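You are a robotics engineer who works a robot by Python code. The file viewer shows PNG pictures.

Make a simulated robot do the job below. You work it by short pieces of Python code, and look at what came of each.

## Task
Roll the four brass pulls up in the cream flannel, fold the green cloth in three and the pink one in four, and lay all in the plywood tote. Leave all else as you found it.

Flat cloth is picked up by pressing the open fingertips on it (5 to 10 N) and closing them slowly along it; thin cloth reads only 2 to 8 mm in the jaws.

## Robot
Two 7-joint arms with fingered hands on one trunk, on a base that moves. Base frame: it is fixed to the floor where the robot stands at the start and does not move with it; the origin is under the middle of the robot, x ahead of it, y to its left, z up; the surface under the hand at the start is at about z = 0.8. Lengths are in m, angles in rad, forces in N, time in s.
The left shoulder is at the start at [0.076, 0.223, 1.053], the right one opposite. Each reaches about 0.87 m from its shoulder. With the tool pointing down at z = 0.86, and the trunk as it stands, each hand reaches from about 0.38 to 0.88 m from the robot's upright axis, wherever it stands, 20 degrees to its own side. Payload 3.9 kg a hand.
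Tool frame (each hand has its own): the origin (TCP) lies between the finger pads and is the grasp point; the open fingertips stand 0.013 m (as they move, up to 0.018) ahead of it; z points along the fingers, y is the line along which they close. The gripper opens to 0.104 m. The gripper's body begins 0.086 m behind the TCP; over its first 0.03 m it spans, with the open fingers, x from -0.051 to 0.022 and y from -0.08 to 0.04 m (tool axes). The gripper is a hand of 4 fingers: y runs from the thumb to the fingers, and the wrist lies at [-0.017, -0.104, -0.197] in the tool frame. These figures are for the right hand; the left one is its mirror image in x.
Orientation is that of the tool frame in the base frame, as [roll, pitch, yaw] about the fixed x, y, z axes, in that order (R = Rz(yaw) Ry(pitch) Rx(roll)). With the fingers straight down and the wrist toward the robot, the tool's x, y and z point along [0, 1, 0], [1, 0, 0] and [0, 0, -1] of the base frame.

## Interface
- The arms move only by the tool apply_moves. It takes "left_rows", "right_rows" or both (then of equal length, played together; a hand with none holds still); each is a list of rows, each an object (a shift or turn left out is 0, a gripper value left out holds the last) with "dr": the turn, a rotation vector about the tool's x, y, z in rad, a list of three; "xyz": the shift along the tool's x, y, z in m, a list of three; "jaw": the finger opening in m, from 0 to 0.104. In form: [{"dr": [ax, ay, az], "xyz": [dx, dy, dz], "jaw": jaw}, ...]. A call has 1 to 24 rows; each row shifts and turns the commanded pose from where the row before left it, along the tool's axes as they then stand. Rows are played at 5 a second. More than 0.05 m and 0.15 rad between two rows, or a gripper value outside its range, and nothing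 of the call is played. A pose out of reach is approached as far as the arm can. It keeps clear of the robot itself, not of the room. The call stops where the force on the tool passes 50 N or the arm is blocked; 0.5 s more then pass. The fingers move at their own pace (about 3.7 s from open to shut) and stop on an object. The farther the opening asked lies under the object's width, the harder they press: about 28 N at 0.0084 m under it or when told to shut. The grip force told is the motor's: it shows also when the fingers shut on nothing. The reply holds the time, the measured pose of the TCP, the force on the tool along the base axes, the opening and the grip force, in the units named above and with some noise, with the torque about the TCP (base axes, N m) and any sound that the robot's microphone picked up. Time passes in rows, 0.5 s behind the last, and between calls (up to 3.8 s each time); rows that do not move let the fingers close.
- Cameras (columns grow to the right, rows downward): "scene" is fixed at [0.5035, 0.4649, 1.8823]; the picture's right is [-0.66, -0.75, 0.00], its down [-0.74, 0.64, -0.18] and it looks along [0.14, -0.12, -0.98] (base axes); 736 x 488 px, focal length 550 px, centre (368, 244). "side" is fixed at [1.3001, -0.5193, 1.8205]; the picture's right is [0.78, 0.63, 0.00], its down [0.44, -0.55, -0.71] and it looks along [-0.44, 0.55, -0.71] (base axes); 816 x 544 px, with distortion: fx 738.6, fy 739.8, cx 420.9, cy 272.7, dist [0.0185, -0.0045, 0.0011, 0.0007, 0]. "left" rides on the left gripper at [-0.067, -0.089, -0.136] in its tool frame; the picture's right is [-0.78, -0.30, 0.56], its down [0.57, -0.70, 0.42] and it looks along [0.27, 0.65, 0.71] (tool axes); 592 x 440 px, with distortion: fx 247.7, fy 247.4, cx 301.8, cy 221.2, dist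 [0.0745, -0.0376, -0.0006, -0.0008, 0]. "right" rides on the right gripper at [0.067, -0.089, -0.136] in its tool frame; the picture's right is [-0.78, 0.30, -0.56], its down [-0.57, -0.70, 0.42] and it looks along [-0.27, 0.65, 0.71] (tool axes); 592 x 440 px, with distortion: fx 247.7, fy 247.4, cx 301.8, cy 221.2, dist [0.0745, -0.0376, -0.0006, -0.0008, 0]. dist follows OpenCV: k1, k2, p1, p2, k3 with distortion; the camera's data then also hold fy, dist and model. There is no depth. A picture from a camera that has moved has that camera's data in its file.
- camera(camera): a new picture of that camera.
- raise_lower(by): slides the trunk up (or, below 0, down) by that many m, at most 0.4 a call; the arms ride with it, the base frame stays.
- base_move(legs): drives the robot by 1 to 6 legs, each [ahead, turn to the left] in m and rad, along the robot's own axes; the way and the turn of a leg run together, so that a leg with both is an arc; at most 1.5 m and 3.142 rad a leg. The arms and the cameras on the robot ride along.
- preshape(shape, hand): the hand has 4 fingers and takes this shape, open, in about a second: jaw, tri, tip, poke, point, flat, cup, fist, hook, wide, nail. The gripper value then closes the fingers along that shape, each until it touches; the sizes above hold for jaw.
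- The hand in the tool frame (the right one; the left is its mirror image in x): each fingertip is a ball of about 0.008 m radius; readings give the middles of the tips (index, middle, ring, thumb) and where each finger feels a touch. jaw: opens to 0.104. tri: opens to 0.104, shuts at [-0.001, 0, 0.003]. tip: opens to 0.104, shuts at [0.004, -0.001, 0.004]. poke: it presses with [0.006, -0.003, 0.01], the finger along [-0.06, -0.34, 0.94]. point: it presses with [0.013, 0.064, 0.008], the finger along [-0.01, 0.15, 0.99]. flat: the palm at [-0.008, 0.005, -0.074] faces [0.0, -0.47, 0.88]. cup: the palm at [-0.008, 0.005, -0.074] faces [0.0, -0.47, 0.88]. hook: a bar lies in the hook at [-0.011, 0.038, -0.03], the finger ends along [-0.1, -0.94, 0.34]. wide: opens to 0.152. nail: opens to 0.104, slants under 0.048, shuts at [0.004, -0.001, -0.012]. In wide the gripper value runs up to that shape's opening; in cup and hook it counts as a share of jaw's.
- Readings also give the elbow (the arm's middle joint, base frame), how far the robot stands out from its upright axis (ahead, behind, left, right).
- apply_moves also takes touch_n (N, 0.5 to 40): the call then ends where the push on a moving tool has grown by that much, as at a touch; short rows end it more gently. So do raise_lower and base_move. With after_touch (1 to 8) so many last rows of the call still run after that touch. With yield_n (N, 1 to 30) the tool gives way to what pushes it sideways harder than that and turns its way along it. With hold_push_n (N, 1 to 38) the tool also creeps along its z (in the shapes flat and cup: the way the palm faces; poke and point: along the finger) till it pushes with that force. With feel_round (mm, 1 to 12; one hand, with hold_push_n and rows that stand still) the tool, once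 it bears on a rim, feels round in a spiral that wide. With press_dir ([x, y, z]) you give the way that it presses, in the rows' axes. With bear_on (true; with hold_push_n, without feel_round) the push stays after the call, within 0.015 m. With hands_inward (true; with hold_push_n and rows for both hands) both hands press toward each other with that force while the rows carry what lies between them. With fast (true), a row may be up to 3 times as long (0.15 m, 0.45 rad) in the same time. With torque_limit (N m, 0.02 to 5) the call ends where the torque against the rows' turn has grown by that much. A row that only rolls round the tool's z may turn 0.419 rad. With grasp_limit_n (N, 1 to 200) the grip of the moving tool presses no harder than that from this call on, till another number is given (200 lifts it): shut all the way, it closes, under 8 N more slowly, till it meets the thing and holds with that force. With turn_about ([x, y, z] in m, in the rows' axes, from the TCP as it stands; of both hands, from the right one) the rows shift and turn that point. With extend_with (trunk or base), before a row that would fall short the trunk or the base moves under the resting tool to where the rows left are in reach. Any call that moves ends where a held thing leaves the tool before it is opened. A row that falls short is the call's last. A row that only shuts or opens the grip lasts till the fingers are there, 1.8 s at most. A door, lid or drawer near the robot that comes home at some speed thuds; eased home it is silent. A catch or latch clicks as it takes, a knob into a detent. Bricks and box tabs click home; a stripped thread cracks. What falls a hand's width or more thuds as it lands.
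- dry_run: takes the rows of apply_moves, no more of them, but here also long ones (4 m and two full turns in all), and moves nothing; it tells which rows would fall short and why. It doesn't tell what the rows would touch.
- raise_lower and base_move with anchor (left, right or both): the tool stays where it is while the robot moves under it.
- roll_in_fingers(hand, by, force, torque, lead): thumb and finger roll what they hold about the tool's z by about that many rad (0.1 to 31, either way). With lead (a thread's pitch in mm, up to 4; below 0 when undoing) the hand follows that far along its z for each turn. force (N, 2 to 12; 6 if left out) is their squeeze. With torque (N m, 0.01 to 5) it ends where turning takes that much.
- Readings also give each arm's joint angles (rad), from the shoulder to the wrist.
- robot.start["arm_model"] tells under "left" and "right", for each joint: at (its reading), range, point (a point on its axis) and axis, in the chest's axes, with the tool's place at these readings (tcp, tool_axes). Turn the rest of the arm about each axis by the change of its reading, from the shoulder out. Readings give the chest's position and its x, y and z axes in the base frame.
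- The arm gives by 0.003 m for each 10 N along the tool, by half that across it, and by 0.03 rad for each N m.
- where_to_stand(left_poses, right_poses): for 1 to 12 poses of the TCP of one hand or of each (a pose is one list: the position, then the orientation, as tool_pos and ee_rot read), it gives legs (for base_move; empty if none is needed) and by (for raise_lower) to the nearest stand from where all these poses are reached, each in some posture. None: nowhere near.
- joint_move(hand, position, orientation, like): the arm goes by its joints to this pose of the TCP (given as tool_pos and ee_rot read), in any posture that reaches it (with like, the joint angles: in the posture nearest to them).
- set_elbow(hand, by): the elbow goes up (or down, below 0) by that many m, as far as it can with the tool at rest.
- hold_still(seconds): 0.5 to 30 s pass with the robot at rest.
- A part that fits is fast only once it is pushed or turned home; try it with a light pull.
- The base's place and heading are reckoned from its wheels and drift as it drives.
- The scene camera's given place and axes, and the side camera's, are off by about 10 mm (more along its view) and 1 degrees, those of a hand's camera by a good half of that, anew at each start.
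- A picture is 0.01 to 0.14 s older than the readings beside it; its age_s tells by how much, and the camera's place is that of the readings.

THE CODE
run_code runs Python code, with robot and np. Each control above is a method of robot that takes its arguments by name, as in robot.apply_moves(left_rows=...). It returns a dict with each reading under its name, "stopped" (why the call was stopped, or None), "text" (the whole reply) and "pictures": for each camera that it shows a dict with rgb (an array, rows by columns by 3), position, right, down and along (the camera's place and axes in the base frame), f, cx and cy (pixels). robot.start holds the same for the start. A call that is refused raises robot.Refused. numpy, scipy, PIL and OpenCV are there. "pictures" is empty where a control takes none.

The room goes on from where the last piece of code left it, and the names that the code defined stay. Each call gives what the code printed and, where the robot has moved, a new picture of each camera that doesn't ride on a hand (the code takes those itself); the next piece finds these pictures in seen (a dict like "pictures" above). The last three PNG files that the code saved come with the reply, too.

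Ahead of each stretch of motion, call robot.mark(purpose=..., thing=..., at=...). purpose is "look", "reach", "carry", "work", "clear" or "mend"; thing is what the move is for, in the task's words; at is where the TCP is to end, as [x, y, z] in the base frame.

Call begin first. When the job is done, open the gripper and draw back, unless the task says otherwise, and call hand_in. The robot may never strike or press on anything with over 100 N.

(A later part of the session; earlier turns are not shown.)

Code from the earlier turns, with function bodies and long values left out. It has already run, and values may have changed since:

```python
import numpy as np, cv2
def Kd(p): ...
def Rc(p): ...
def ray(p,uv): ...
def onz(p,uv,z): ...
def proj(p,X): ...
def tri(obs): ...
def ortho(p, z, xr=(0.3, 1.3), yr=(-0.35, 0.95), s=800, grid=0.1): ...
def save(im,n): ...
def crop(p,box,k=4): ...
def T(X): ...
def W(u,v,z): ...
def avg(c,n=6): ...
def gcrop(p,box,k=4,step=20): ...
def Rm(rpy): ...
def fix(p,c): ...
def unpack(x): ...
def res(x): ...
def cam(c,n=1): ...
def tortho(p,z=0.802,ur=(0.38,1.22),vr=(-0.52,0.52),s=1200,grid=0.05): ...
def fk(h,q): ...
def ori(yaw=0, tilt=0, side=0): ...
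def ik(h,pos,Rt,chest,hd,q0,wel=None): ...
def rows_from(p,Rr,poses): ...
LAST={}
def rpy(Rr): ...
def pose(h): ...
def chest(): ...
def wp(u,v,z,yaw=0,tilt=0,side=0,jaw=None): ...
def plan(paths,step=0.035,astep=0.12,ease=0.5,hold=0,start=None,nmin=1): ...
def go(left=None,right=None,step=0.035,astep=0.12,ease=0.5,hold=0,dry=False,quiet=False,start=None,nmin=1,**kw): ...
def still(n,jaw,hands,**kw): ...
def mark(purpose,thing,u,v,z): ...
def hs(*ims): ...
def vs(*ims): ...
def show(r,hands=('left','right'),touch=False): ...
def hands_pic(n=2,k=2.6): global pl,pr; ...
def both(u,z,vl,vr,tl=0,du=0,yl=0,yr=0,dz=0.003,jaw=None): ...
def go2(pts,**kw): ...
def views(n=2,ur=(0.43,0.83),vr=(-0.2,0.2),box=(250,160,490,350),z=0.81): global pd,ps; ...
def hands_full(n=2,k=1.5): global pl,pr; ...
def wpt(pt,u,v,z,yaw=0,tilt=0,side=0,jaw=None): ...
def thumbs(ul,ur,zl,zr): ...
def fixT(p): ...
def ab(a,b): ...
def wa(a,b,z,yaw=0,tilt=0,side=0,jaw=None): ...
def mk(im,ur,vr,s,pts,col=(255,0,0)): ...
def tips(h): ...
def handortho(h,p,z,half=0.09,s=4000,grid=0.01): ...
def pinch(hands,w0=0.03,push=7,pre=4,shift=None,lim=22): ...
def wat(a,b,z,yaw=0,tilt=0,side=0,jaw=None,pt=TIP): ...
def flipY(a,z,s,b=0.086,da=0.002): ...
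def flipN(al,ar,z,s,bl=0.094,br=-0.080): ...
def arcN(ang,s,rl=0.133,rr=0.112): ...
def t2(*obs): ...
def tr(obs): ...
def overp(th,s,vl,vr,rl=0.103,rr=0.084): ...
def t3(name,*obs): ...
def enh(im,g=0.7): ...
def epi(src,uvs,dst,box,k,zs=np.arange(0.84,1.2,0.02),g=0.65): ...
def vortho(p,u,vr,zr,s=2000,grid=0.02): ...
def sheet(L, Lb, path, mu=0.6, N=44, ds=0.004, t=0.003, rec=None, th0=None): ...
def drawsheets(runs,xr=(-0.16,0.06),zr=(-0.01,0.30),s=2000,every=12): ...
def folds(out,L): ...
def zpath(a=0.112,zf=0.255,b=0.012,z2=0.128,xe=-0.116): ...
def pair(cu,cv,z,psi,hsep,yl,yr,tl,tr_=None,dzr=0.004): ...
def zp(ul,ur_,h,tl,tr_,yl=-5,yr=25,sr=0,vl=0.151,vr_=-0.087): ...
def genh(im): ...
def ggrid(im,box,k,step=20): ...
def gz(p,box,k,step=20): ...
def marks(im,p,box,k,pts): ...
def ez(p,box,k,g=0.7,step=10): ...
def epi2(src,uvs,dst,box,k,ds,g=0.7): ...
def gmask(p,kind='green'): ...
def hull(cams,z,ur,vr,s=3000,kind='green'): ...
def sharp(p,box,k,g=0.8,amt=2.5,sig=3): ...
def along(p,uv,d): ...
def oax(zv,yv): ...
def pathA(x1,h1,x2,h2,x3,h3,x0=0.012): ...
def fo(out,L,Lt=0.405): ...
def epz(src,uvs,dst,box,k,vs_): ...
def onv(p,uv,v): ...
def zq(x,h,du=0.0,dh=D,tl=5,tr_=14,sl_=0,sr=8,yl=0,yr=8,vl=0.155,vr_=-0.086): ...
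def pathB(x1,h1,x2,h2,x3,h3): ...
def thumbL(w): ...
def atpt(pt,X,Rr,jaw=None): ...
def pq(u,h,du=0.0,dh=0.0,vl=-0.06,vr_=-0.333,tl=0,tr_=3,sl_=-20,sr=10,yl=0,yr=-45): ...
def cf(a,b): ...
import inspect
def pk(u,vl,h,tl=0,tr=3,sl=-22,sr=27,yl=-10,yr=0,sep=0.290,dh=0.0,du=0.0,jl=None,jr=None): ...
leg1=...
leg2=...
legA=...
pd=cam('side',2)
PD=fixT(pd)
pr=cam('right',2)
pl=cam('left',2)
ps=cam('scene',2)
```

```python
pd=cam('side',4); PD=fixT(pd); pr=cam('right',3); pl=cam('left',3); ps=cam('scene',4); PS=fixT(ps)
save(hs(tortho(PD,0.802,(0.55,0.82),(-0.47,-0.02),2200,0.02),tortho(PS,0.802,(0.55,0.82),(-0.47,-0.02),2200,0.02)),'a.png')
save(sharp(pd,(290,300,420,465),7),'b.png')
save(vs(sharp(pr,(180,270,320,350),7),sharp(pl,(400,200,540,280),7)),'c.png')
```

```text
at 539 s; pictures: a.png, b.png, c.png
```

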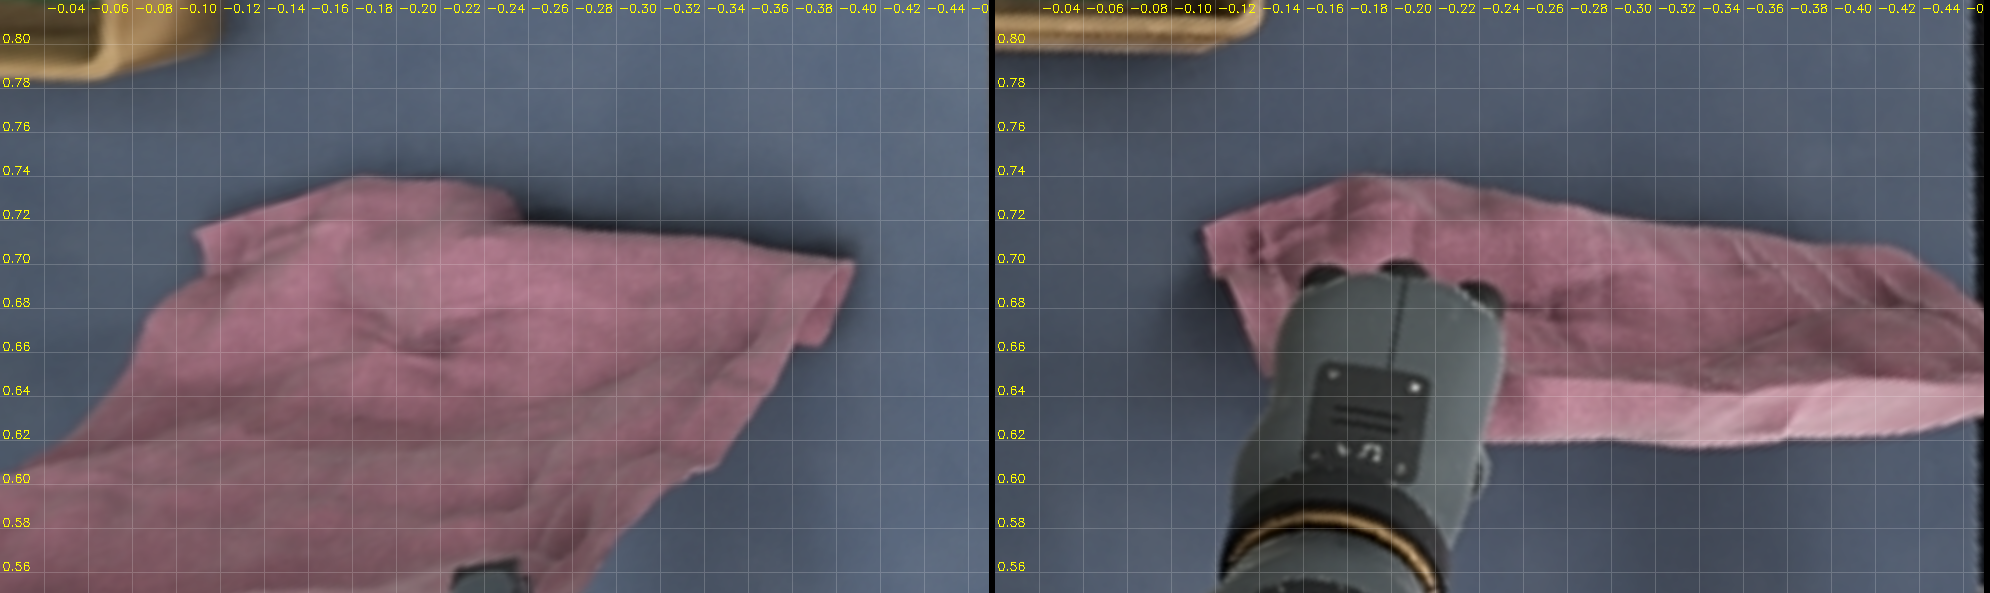

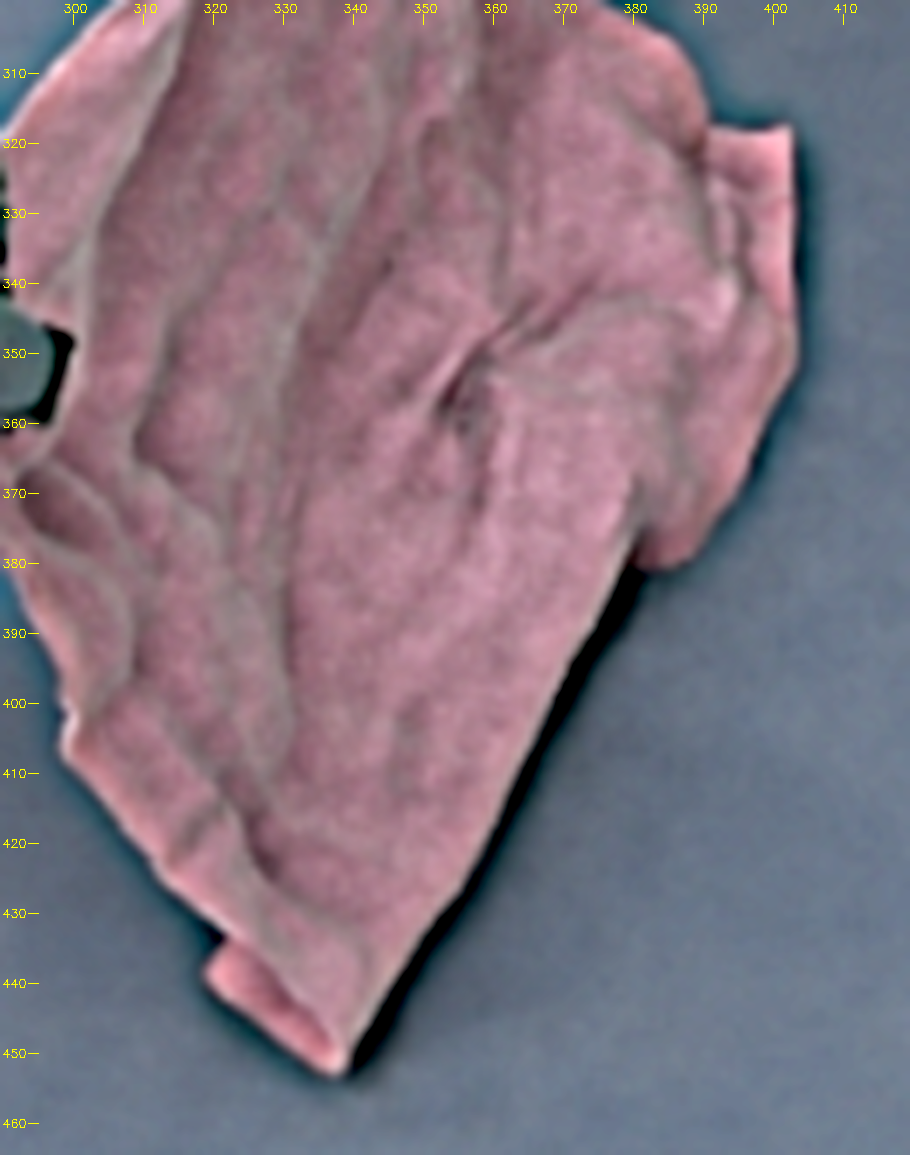

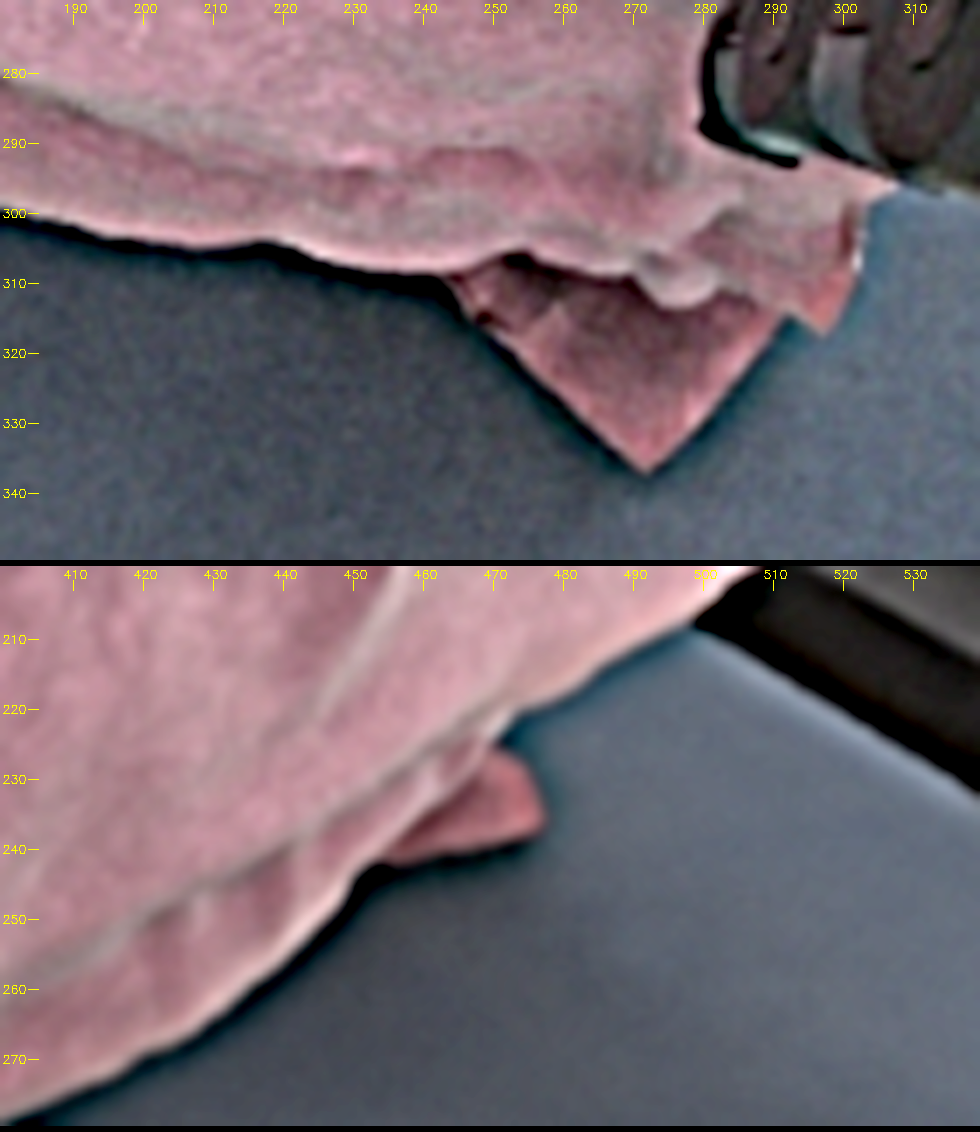

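```python
mark('mend','pink cloth',0.60,-0.403,1.080)
go2([pk(0.618,-0.118,0.230,du=-0.020,dh=0.048,sep=0.285)],step=0.008,astep=0.06)
r=show(robot.hold_still(seconds=0.6))
pd=cam('side',3); PD=fixT(pd); pr=cam('right',2); pl=cam('left',2); ps=cam('scene',3); PS=fixT(ps)
save(hs(tortho(PD,0.802,(0.55,0.82),(-0.47,-0.02),2000,0.02),tortho(PS,0.802,(0.55,0.82),(-0.47,-0.02),2000,0.02)),'a.png')
save(sharp(pd,(270,300,420,465),6),'b.png')
save(hs(enh(pr['rgb']),enh(pl['rgb'])),'c.png')
```

```text
t=540.8 stop=
  left T [ 0.618  -0.1176  1.0283] F [ 1.3 -0.6 -0.3] w 0.0 gf 12.1 elb [0.48 0.32 1.12] touch None
  right T [ 0.5983 -0.4036  1.0803] F [-0.1  0.7  0.1] w 0.0 gf 16.4 elb [ 0.15 -0.56  1.13] touch None
t=541.4 stop=
  left T [ 0.618  -0.1177  1.0283] F [ 1.2 -0.6 -0.4] w 0.0 gf 12.1 elb [0.48 0.32 1.12] touch None
  right T [ 0.5985 -0.4034  1.0799] F [-0.3  0.7 -0. ] w 0.0 gf 16.1 elb [ 0.15 -0.56  1.13] touch None
at 542 s; pictures: scene, side, a.png, b.png, c.png
```

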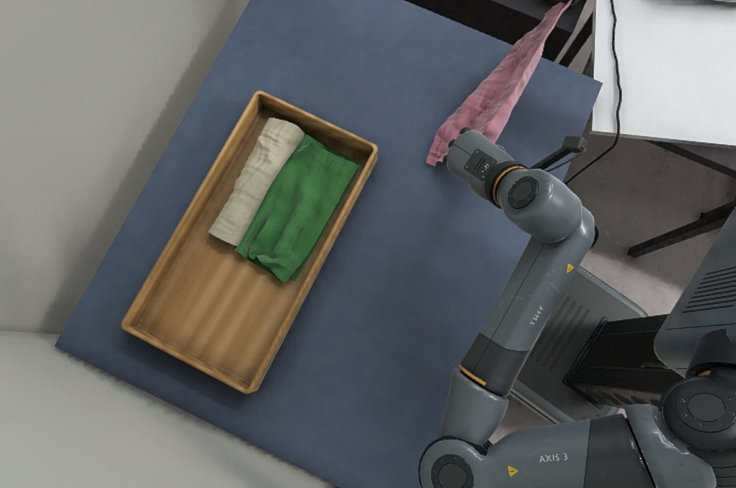

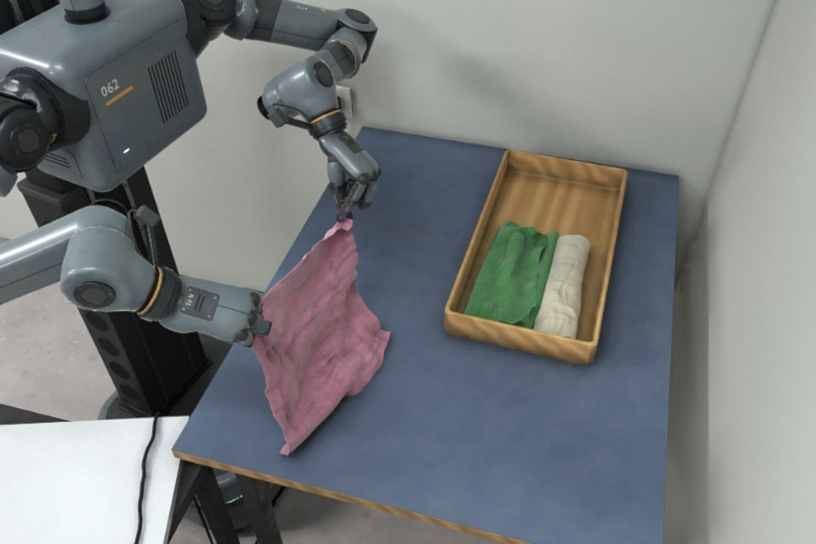

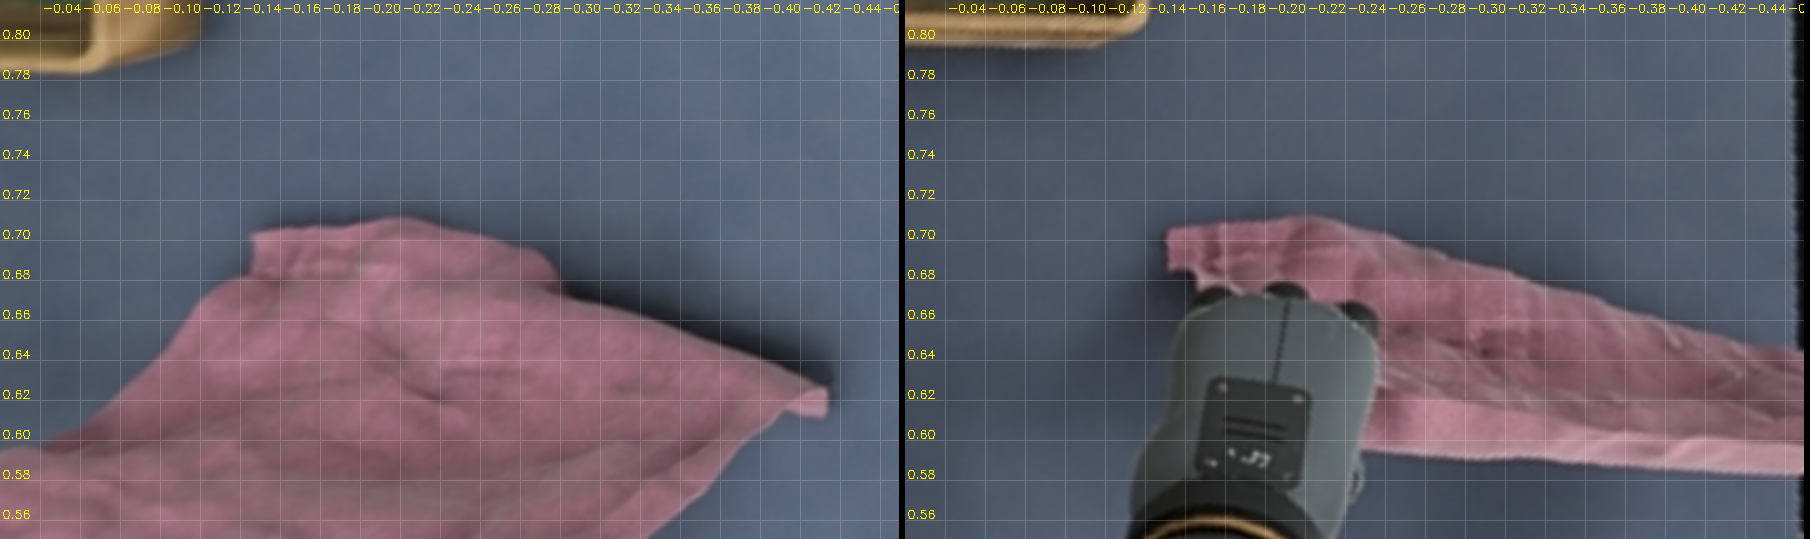

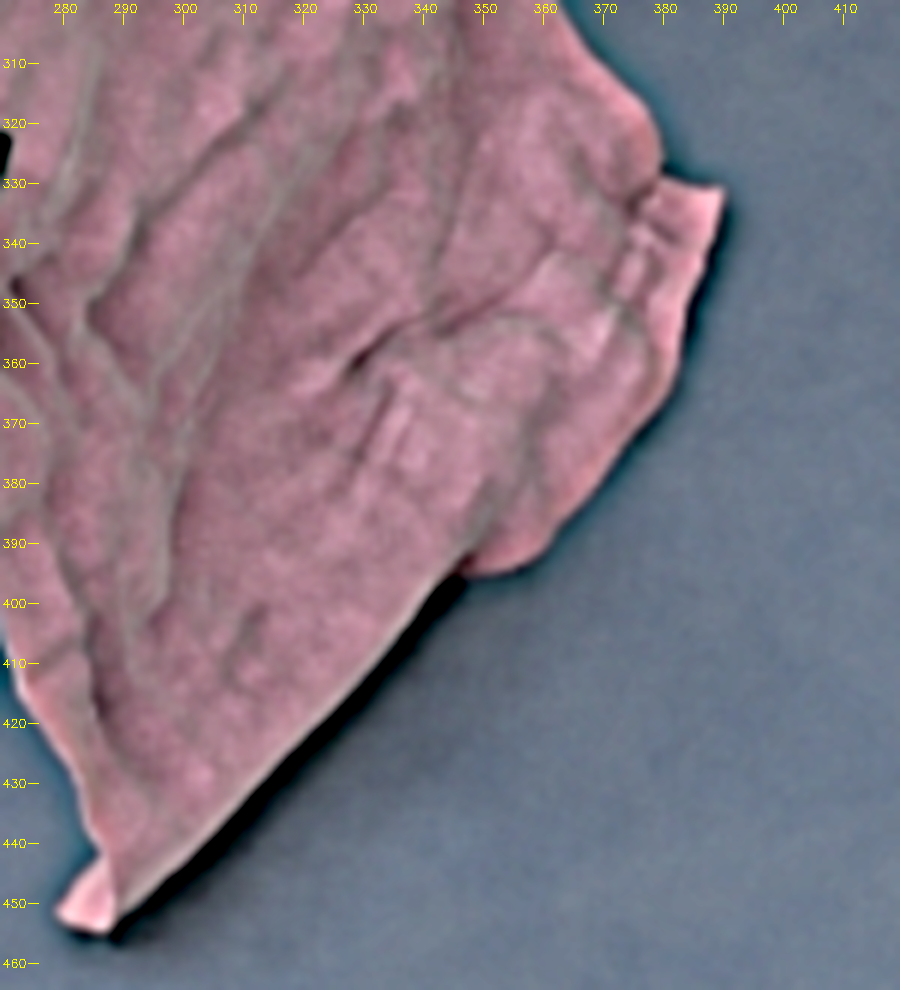

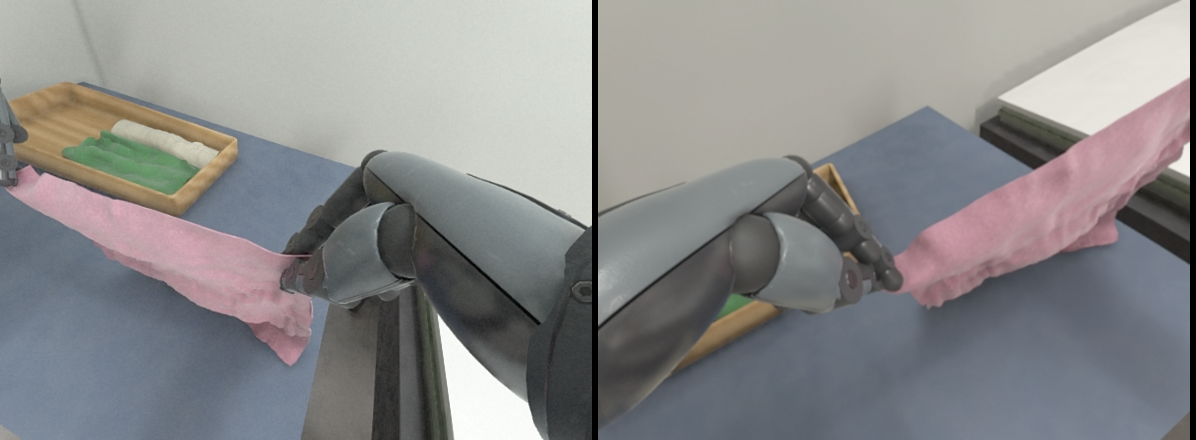

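```python
mark('mend','pink cloth',0.66,-0.366,1.114)
go2([pk(0.610,-0.105,0.205,du=0.050,dh=0.107,sep=0.261,sl=-30,sr=15,yl=-3,yr=8)],step=0.012,astep=0.05)
r=show(robot.hold_still(seconds=0.8))
def lookp(ur=(0.52,0.80),vr=(-0.50,-0.04),box=(260,290,420,475)):
    global pd,PD,pr,pl,ps,PS
    pd=cam('side',3); PD=fixT(pd); pr=cam('right',2); pl=cam('left',2); ps=cam('scene',3); PS=fixT(ps)
    save(hs(tortho(PD,0.802,ur,vr,2000,0.02),tortho(PS,0.802,ur,vr,2000,0.02)),'a.png')
    save(sharp(pd,box,6),'b.png')
    save(hs(enh(pr['rgb']),enh(pl['rgb'])),'c.png')
lookp()
```

```text
t=543.8 stop=
  left T [ 0.6095 -0.1049  1.0026] F [ 1.4 -0.5 -0.4] w 0.0 gf 12.1 elb [0.44 0.35 1.09] touch None
  right T [ 0.6598 -0.366   1.1142] F [-0.5  0.5  0.2] w 0.0 gf 15.6 elb [ 0.25 -0.56  1.16] touch None
t=544.6 stop=
  left T [ 0.6095 -0.1052  1.0027] F [ 1.2 -0.5 -0.5] w 0.0 gf 12.2 elb [0.44 0.35 1.09] touch None
  right T [ 0.66   -0.3663  1.1146] F [-0.6  0.5  0. ] w 0.0 gf 16.1 elb [ 0.25 -0.56  1.16] touch None
at 545 s; pictures: scene, side, a.png, b.png, c.png
```

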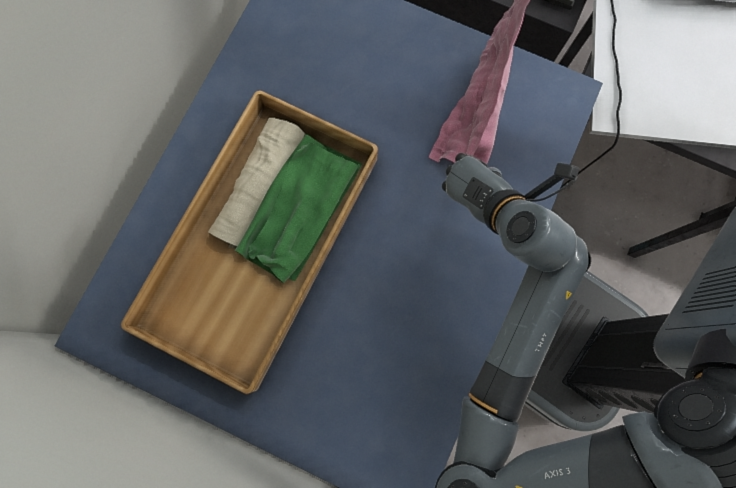

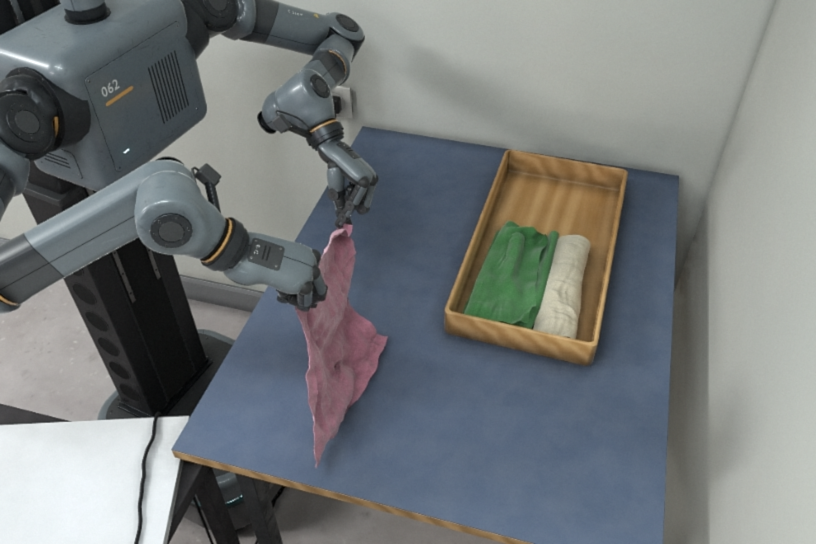

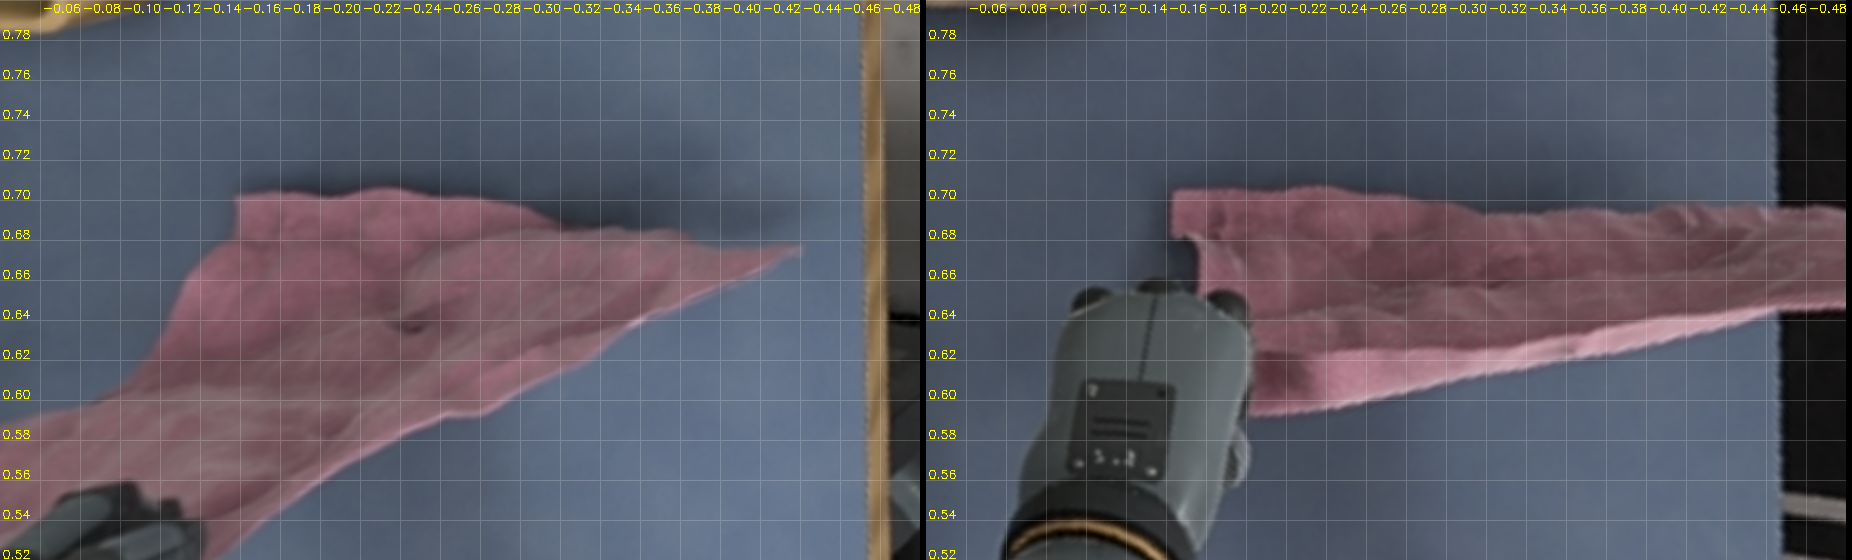

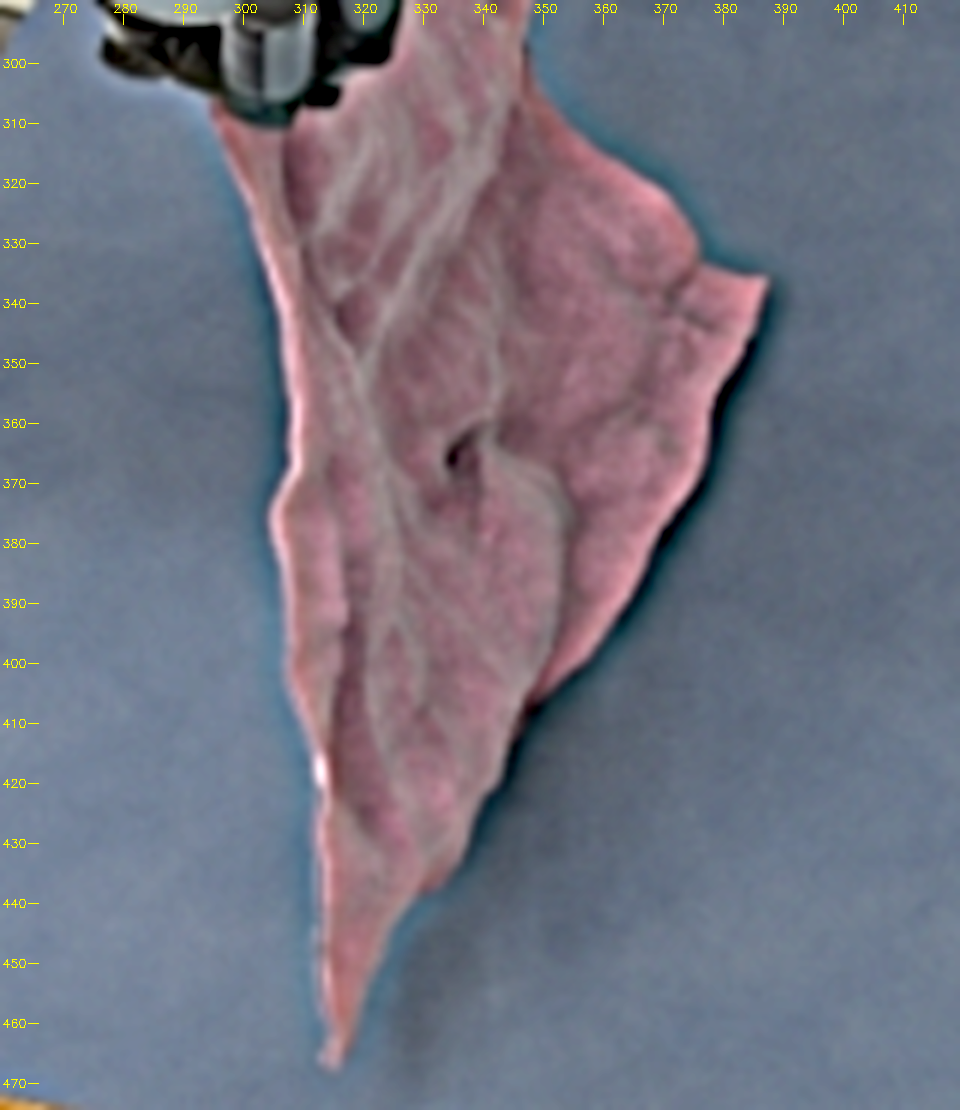

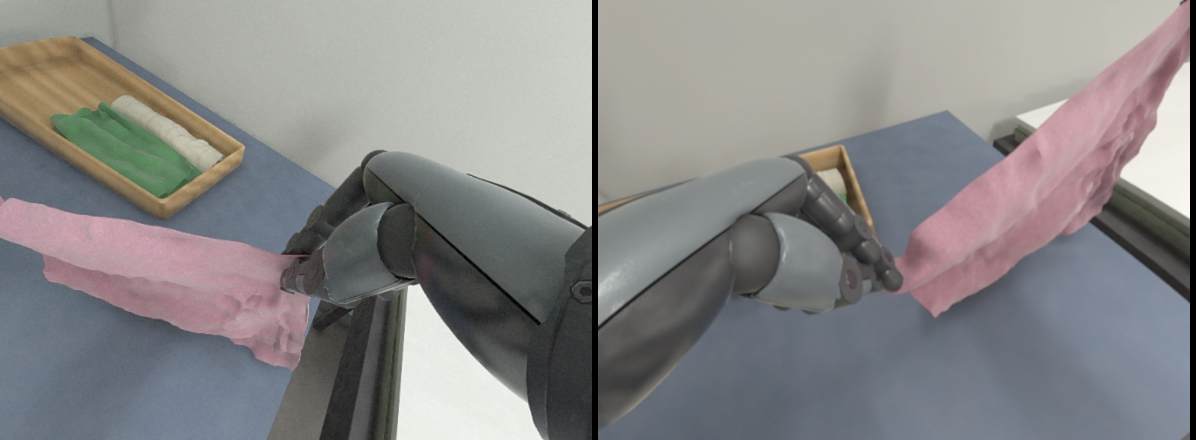

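```python
def p2(ul,vl,hl,ur,hr,sep=0.290,tl=0,tr=3,sl=-22,sr=27,yl=-10,yr=0,jl=None,jr=None):
    dv=np.sqrt(sep**2-(ul-ur)**2-(hr-hl)**2)
    return (wp(ul,vl,0.798+hl,yl,tl,sl,jl),wp(ur,vl-dv,0.802+hr,yr,tr,sr,jr))
z=[p2(0.600,-0.100,0.200,0.622,0.303,sl=-30,sr=15,yl=-5,yr=4,tl=-2),
   p2(0.582,-0.098,0.192,0.580,0.275,sl=-28,sr=18,yl=-8,yr=0,tl=-5),
   p2(0.560,-0.100,0.185,0.548,0.240,sl=-24,sr=22,tl=-8)]
mark('work','pink cloth',0.548,-0.385,1.042)
go2(z,step=0.02,astep=0.06)
lookp(ur=(0.48,0.76),box=(230,290,420,475))
```

```text
t=547.0 stop=
  left T [ 0.561  -0.0997  0.9828] F [ 1.8 -1.  -0.4] w 0.0 gf 11.9 elb [0.41 0.31 1.02] touch None
  right T [ 0.5479 -0.3846  1.0417] F [-0.2  1.1 -0.1] w 0.0 gf 15.9 elb [ 0.1  -0.55  1.12] touch None
at 547 s; pictures: scene, side, a.png, b.png, c.png
```

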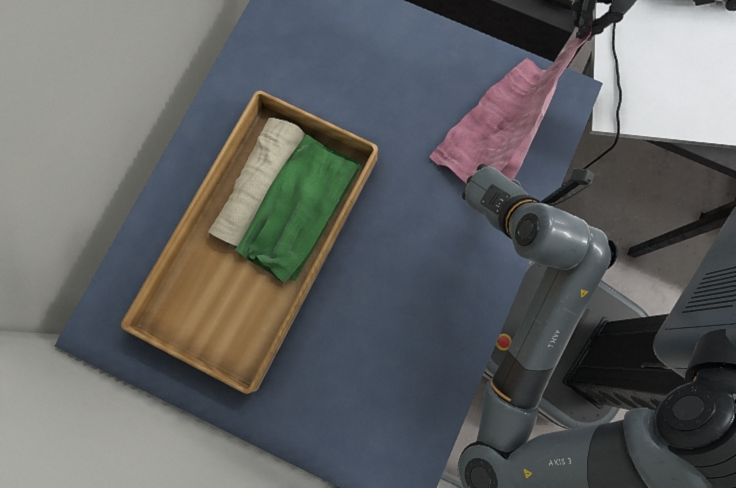

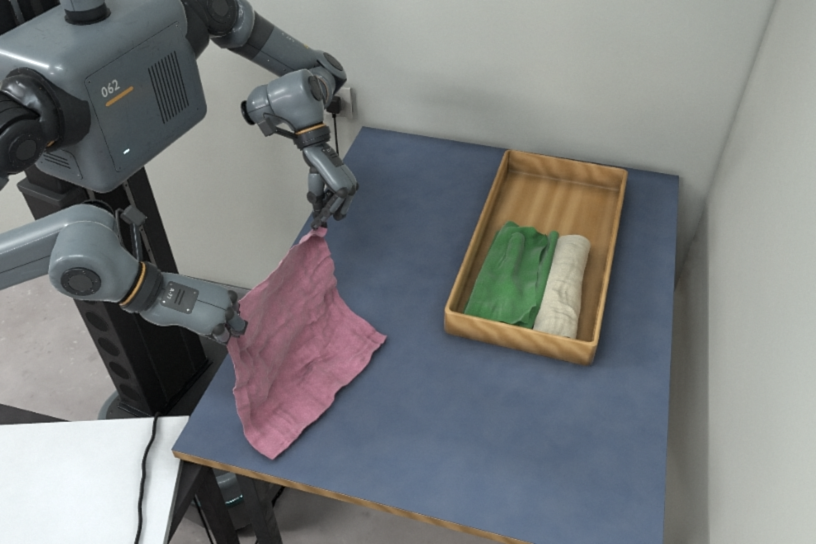

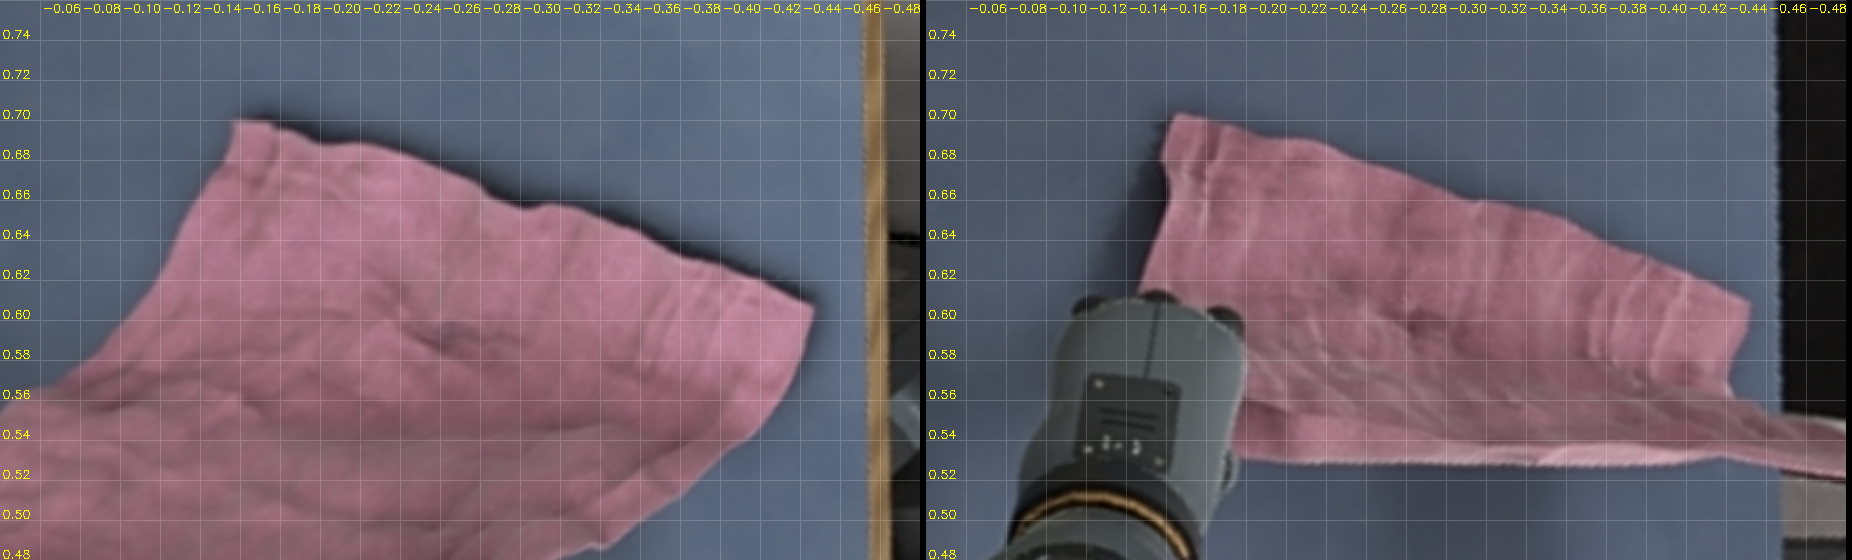

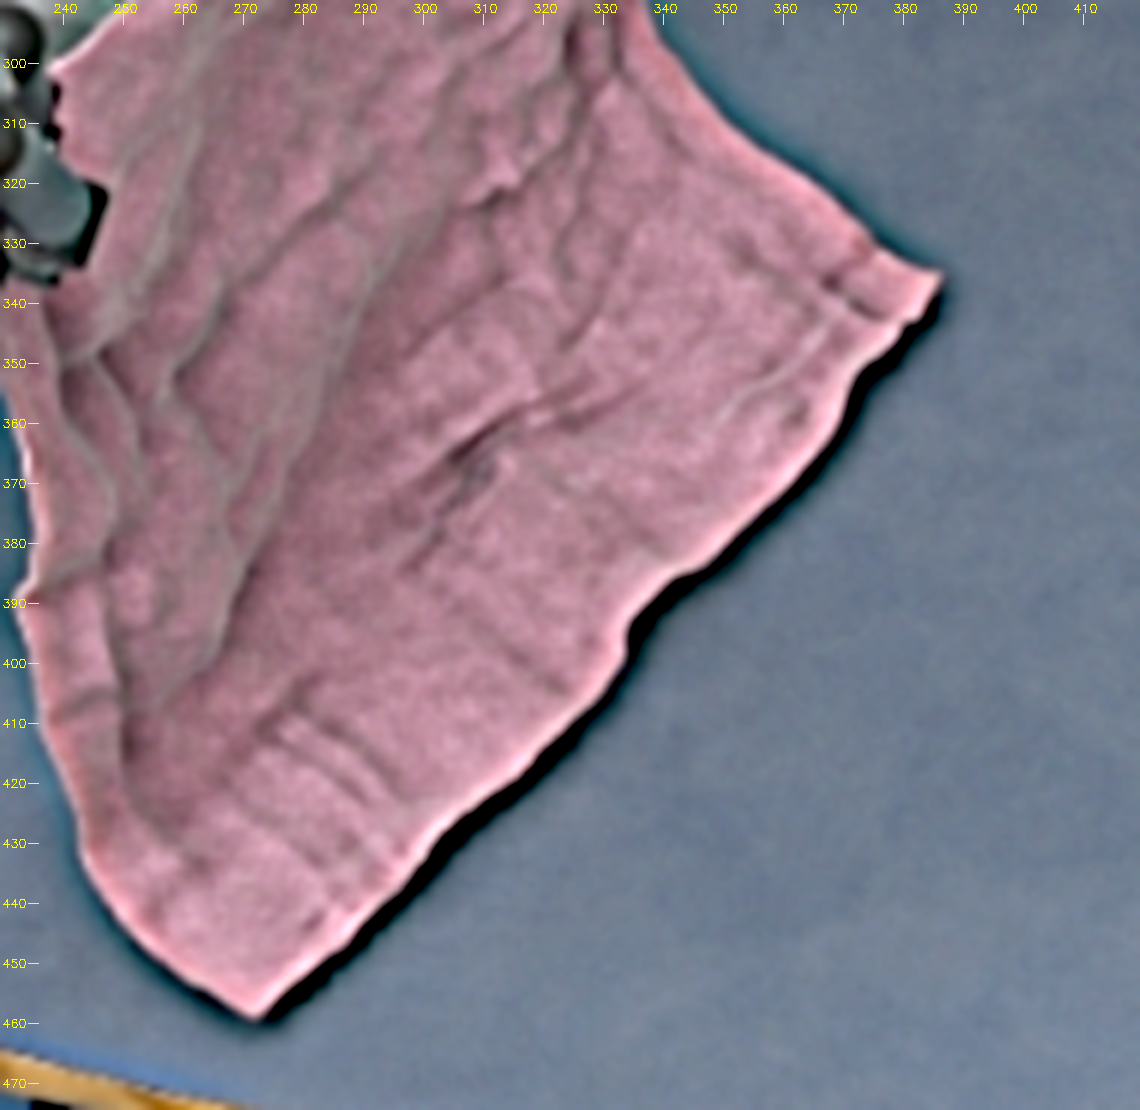

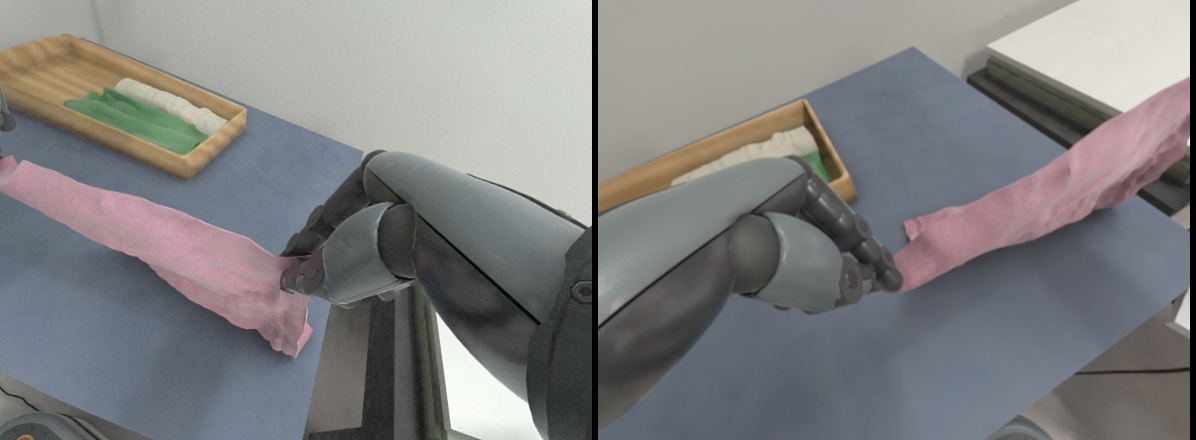

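```python
BL0=np.array([0.702,-0.161]); BR0=np.array([0.608,-0.449])
e2=(BL0-BR0)/np.linalg.norm(BL0-BR0); e1=np.array([e2[1],-e2[0]]); YW=np.degrees(np.arctan2(e1[1],e1[0])); print(e1,e2,YW)
def pc(xl,hl,xr,hr,yl_=-0.006,sep=0.290,tl=0,tr=0,sl=-22,sr=25,wl=-8,wr=0,jl=None,jr=None):
    dy=np.sqrt(sep**2-(xl-xr)**2-(hl-hr)**2)
    L=BL0+xl*e1+yl_*e2; R=BL0+xr*e1+(yl_-dy)*e2
    return (wp(L[0],L[1],0.798+hl,YW+wl,tl,sl,jl),wp(R[0],R[1],0.802+hr,YW+wr,tr,sr,jr))
leg2=[pc(-0.152,0.170,-0.112,0.200,yl_=0.005,tl=-10,tr=-8,wl=2,wr=8),
      pc(-0.142,0.150,-0.132,0.158,yl_=-0.003,tl=-12,tr=-16,wl=0,wr=4),
      pc(-0.105,0.115,-0.105,0.115,tl=-15,tr=-18,wl=-3),
      pc(-0.068,0.082,-0.068,0.082,tl=-18,tr=-20,wl=-5),
      pc(-0.045,0.058,-0.045,0.058,tl=-20,tr=-20,wl=-5)]
for L,R in leg2: print(T(L[0]),T(R[0]))
go2(leg2,dry=True); go2(leg2+[pc(-0.013,0.018,-0.013,0.02,tl=-20,tr=-20,wl=-5)],dry=True)
try:
    out=sheetw(0.29,0.025,[(0.0,0.30),(-0.04,0.27),(-0.077,0.24),(-0.112,0.2),(-0.132,0.158),(-0.105,0.115),(-0.068,0.082),(-0.045,0.058),(-0.013,0.018)],mu=0.35,N=32)
    print(type(out),len(out),np.shape(out[-1])); print(fo(out,0.29,0.303))
    save(drawsheets([out],xr=(-0.2,0.06),every=8),'a.png')
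except Exception as e: print('ERR',e)
```

```text
[ 0.9506 -0.3103] [0.3103 0.9506] -18.076107296573266
[ 0.5591 -0.1091  0.968 ] [ 0.5084 -0.3931  1.002 ]
[ 0.5661 -0.1198  0.948 ] [ 0.4857 -0.3983  0.96  ]
[ 0.6003 -0.1341  0.913 ] [ 0.5103 -0.4098  0.917 ]
[ 0.6355 -0.1456  0.88  ] [ 0.5455 -0.4213  0.884 ]
[ 0.6574 -0.1527  0.856 ] [ 0.5674 -0.4284  0.86  ]
DRY 9 rows: every row is in reach
left fingertips at the last pose, as now bent (base frame): [[0.658, 0.107, 0.861], [0.68, 0.144, 0.903], [0.677, 0.164, 0.903], [0.666, 0.117, 0.854]]
right fingertips at the last pose, as now bent (base frame): [[0.691, -0.168, 0.858], [0.688, -0.185, 0.853], [0.704, -0.229, 0.904], [0.68, -0.176, 0.859]]
DRY 11 rows: every row is in reach
left fingertips at the last pose, as now bent (base frame): [[0.69, 0.109, 0.821], [0.712, 0.147, 0.863], [0.709, 0.167, 0.863], [0.698, 0.12, 0.814]]
right fingertips at the last pose, as now bent (base frame): [[0.723, -0.165, 0.82], [0.72, -0.182, 0.815], [0.736, -0.227, 0.866], [0.712, -0.173, 0.821]]
<class 'list'> 100 (2, 33)
edge -0.004 hand -0.013 fold s=0.145 x=-0.144 zmax 0.022
at 547 s; pictures: scene, side, a.png
```

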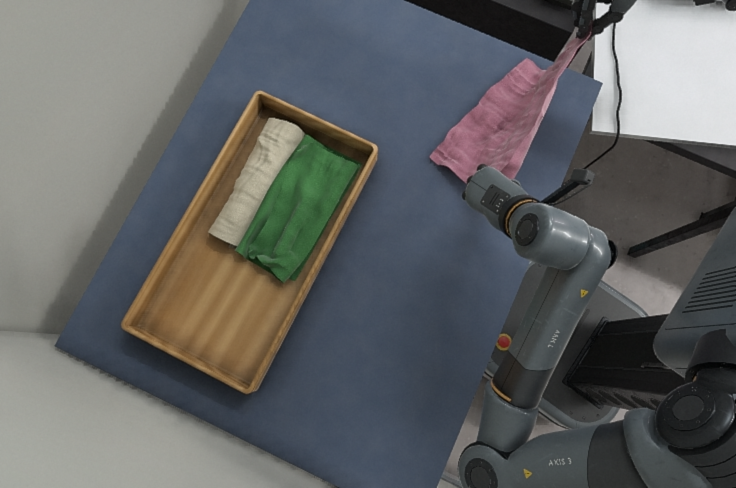

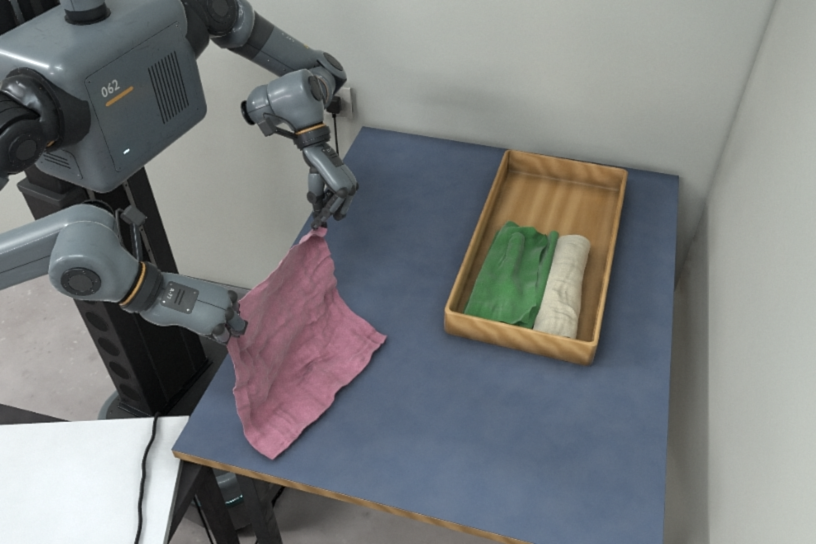

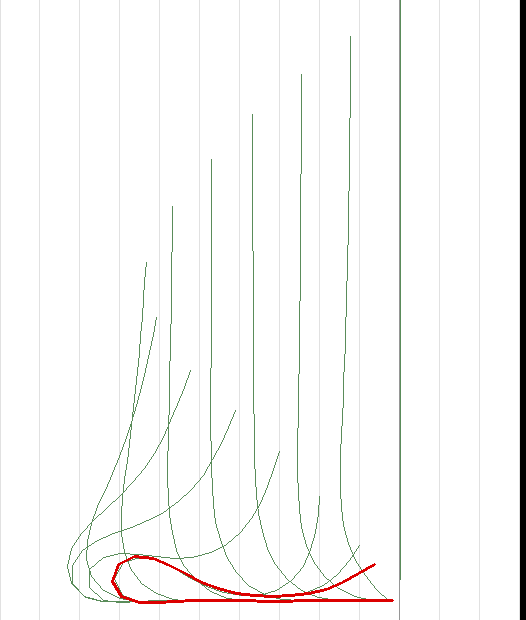

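```python
leg2=[pc(-0.152,0.170,-0.112,0.200,yl_=0.005,tl=-10,tr=-8,wl=2,wr=8),
      pc(-0.140,0.152,-0.128,0.160,yl_=-0.003,tl=-12,tr=-16,wl=0,wr=4),
      pc(-0.102,0.124,-0.100,0.126,tl=-15,tr=-18,wl=-3),
      pc(-0.064,0.097,-0.064,0.097,tl=-18,tr=-20,wl=-5),
      pc(-0.038,0.065,-0.038,0.065,tl=-20,tr=-20,wl=-5)]
mark('work','pink cloth',*T(leg2[-1][0][0]))
go2(leg2,step=0.014,astep=0.06)
lookp(ur=(0.42,0.76),vr=(-0.50,-0.04),box=(170,280,420,475))
```

```text
t=551.8 stop=
  left T [ 0.6642 -0.1554  0.8631] F [ 2.2 -1.4  0.1] w 0.0 gf 12.1 elb [0.47 0.23 1.03] touch None
  right T [ 0.5749 -0.4306  0.8661] F [-0.2  1.   0.3] w 0.0 gf 15.7 elb [ 0.15 -0.54  1.08] touch None
at 552 s; pictures: scene, side, a.png, b.png, c.png
```

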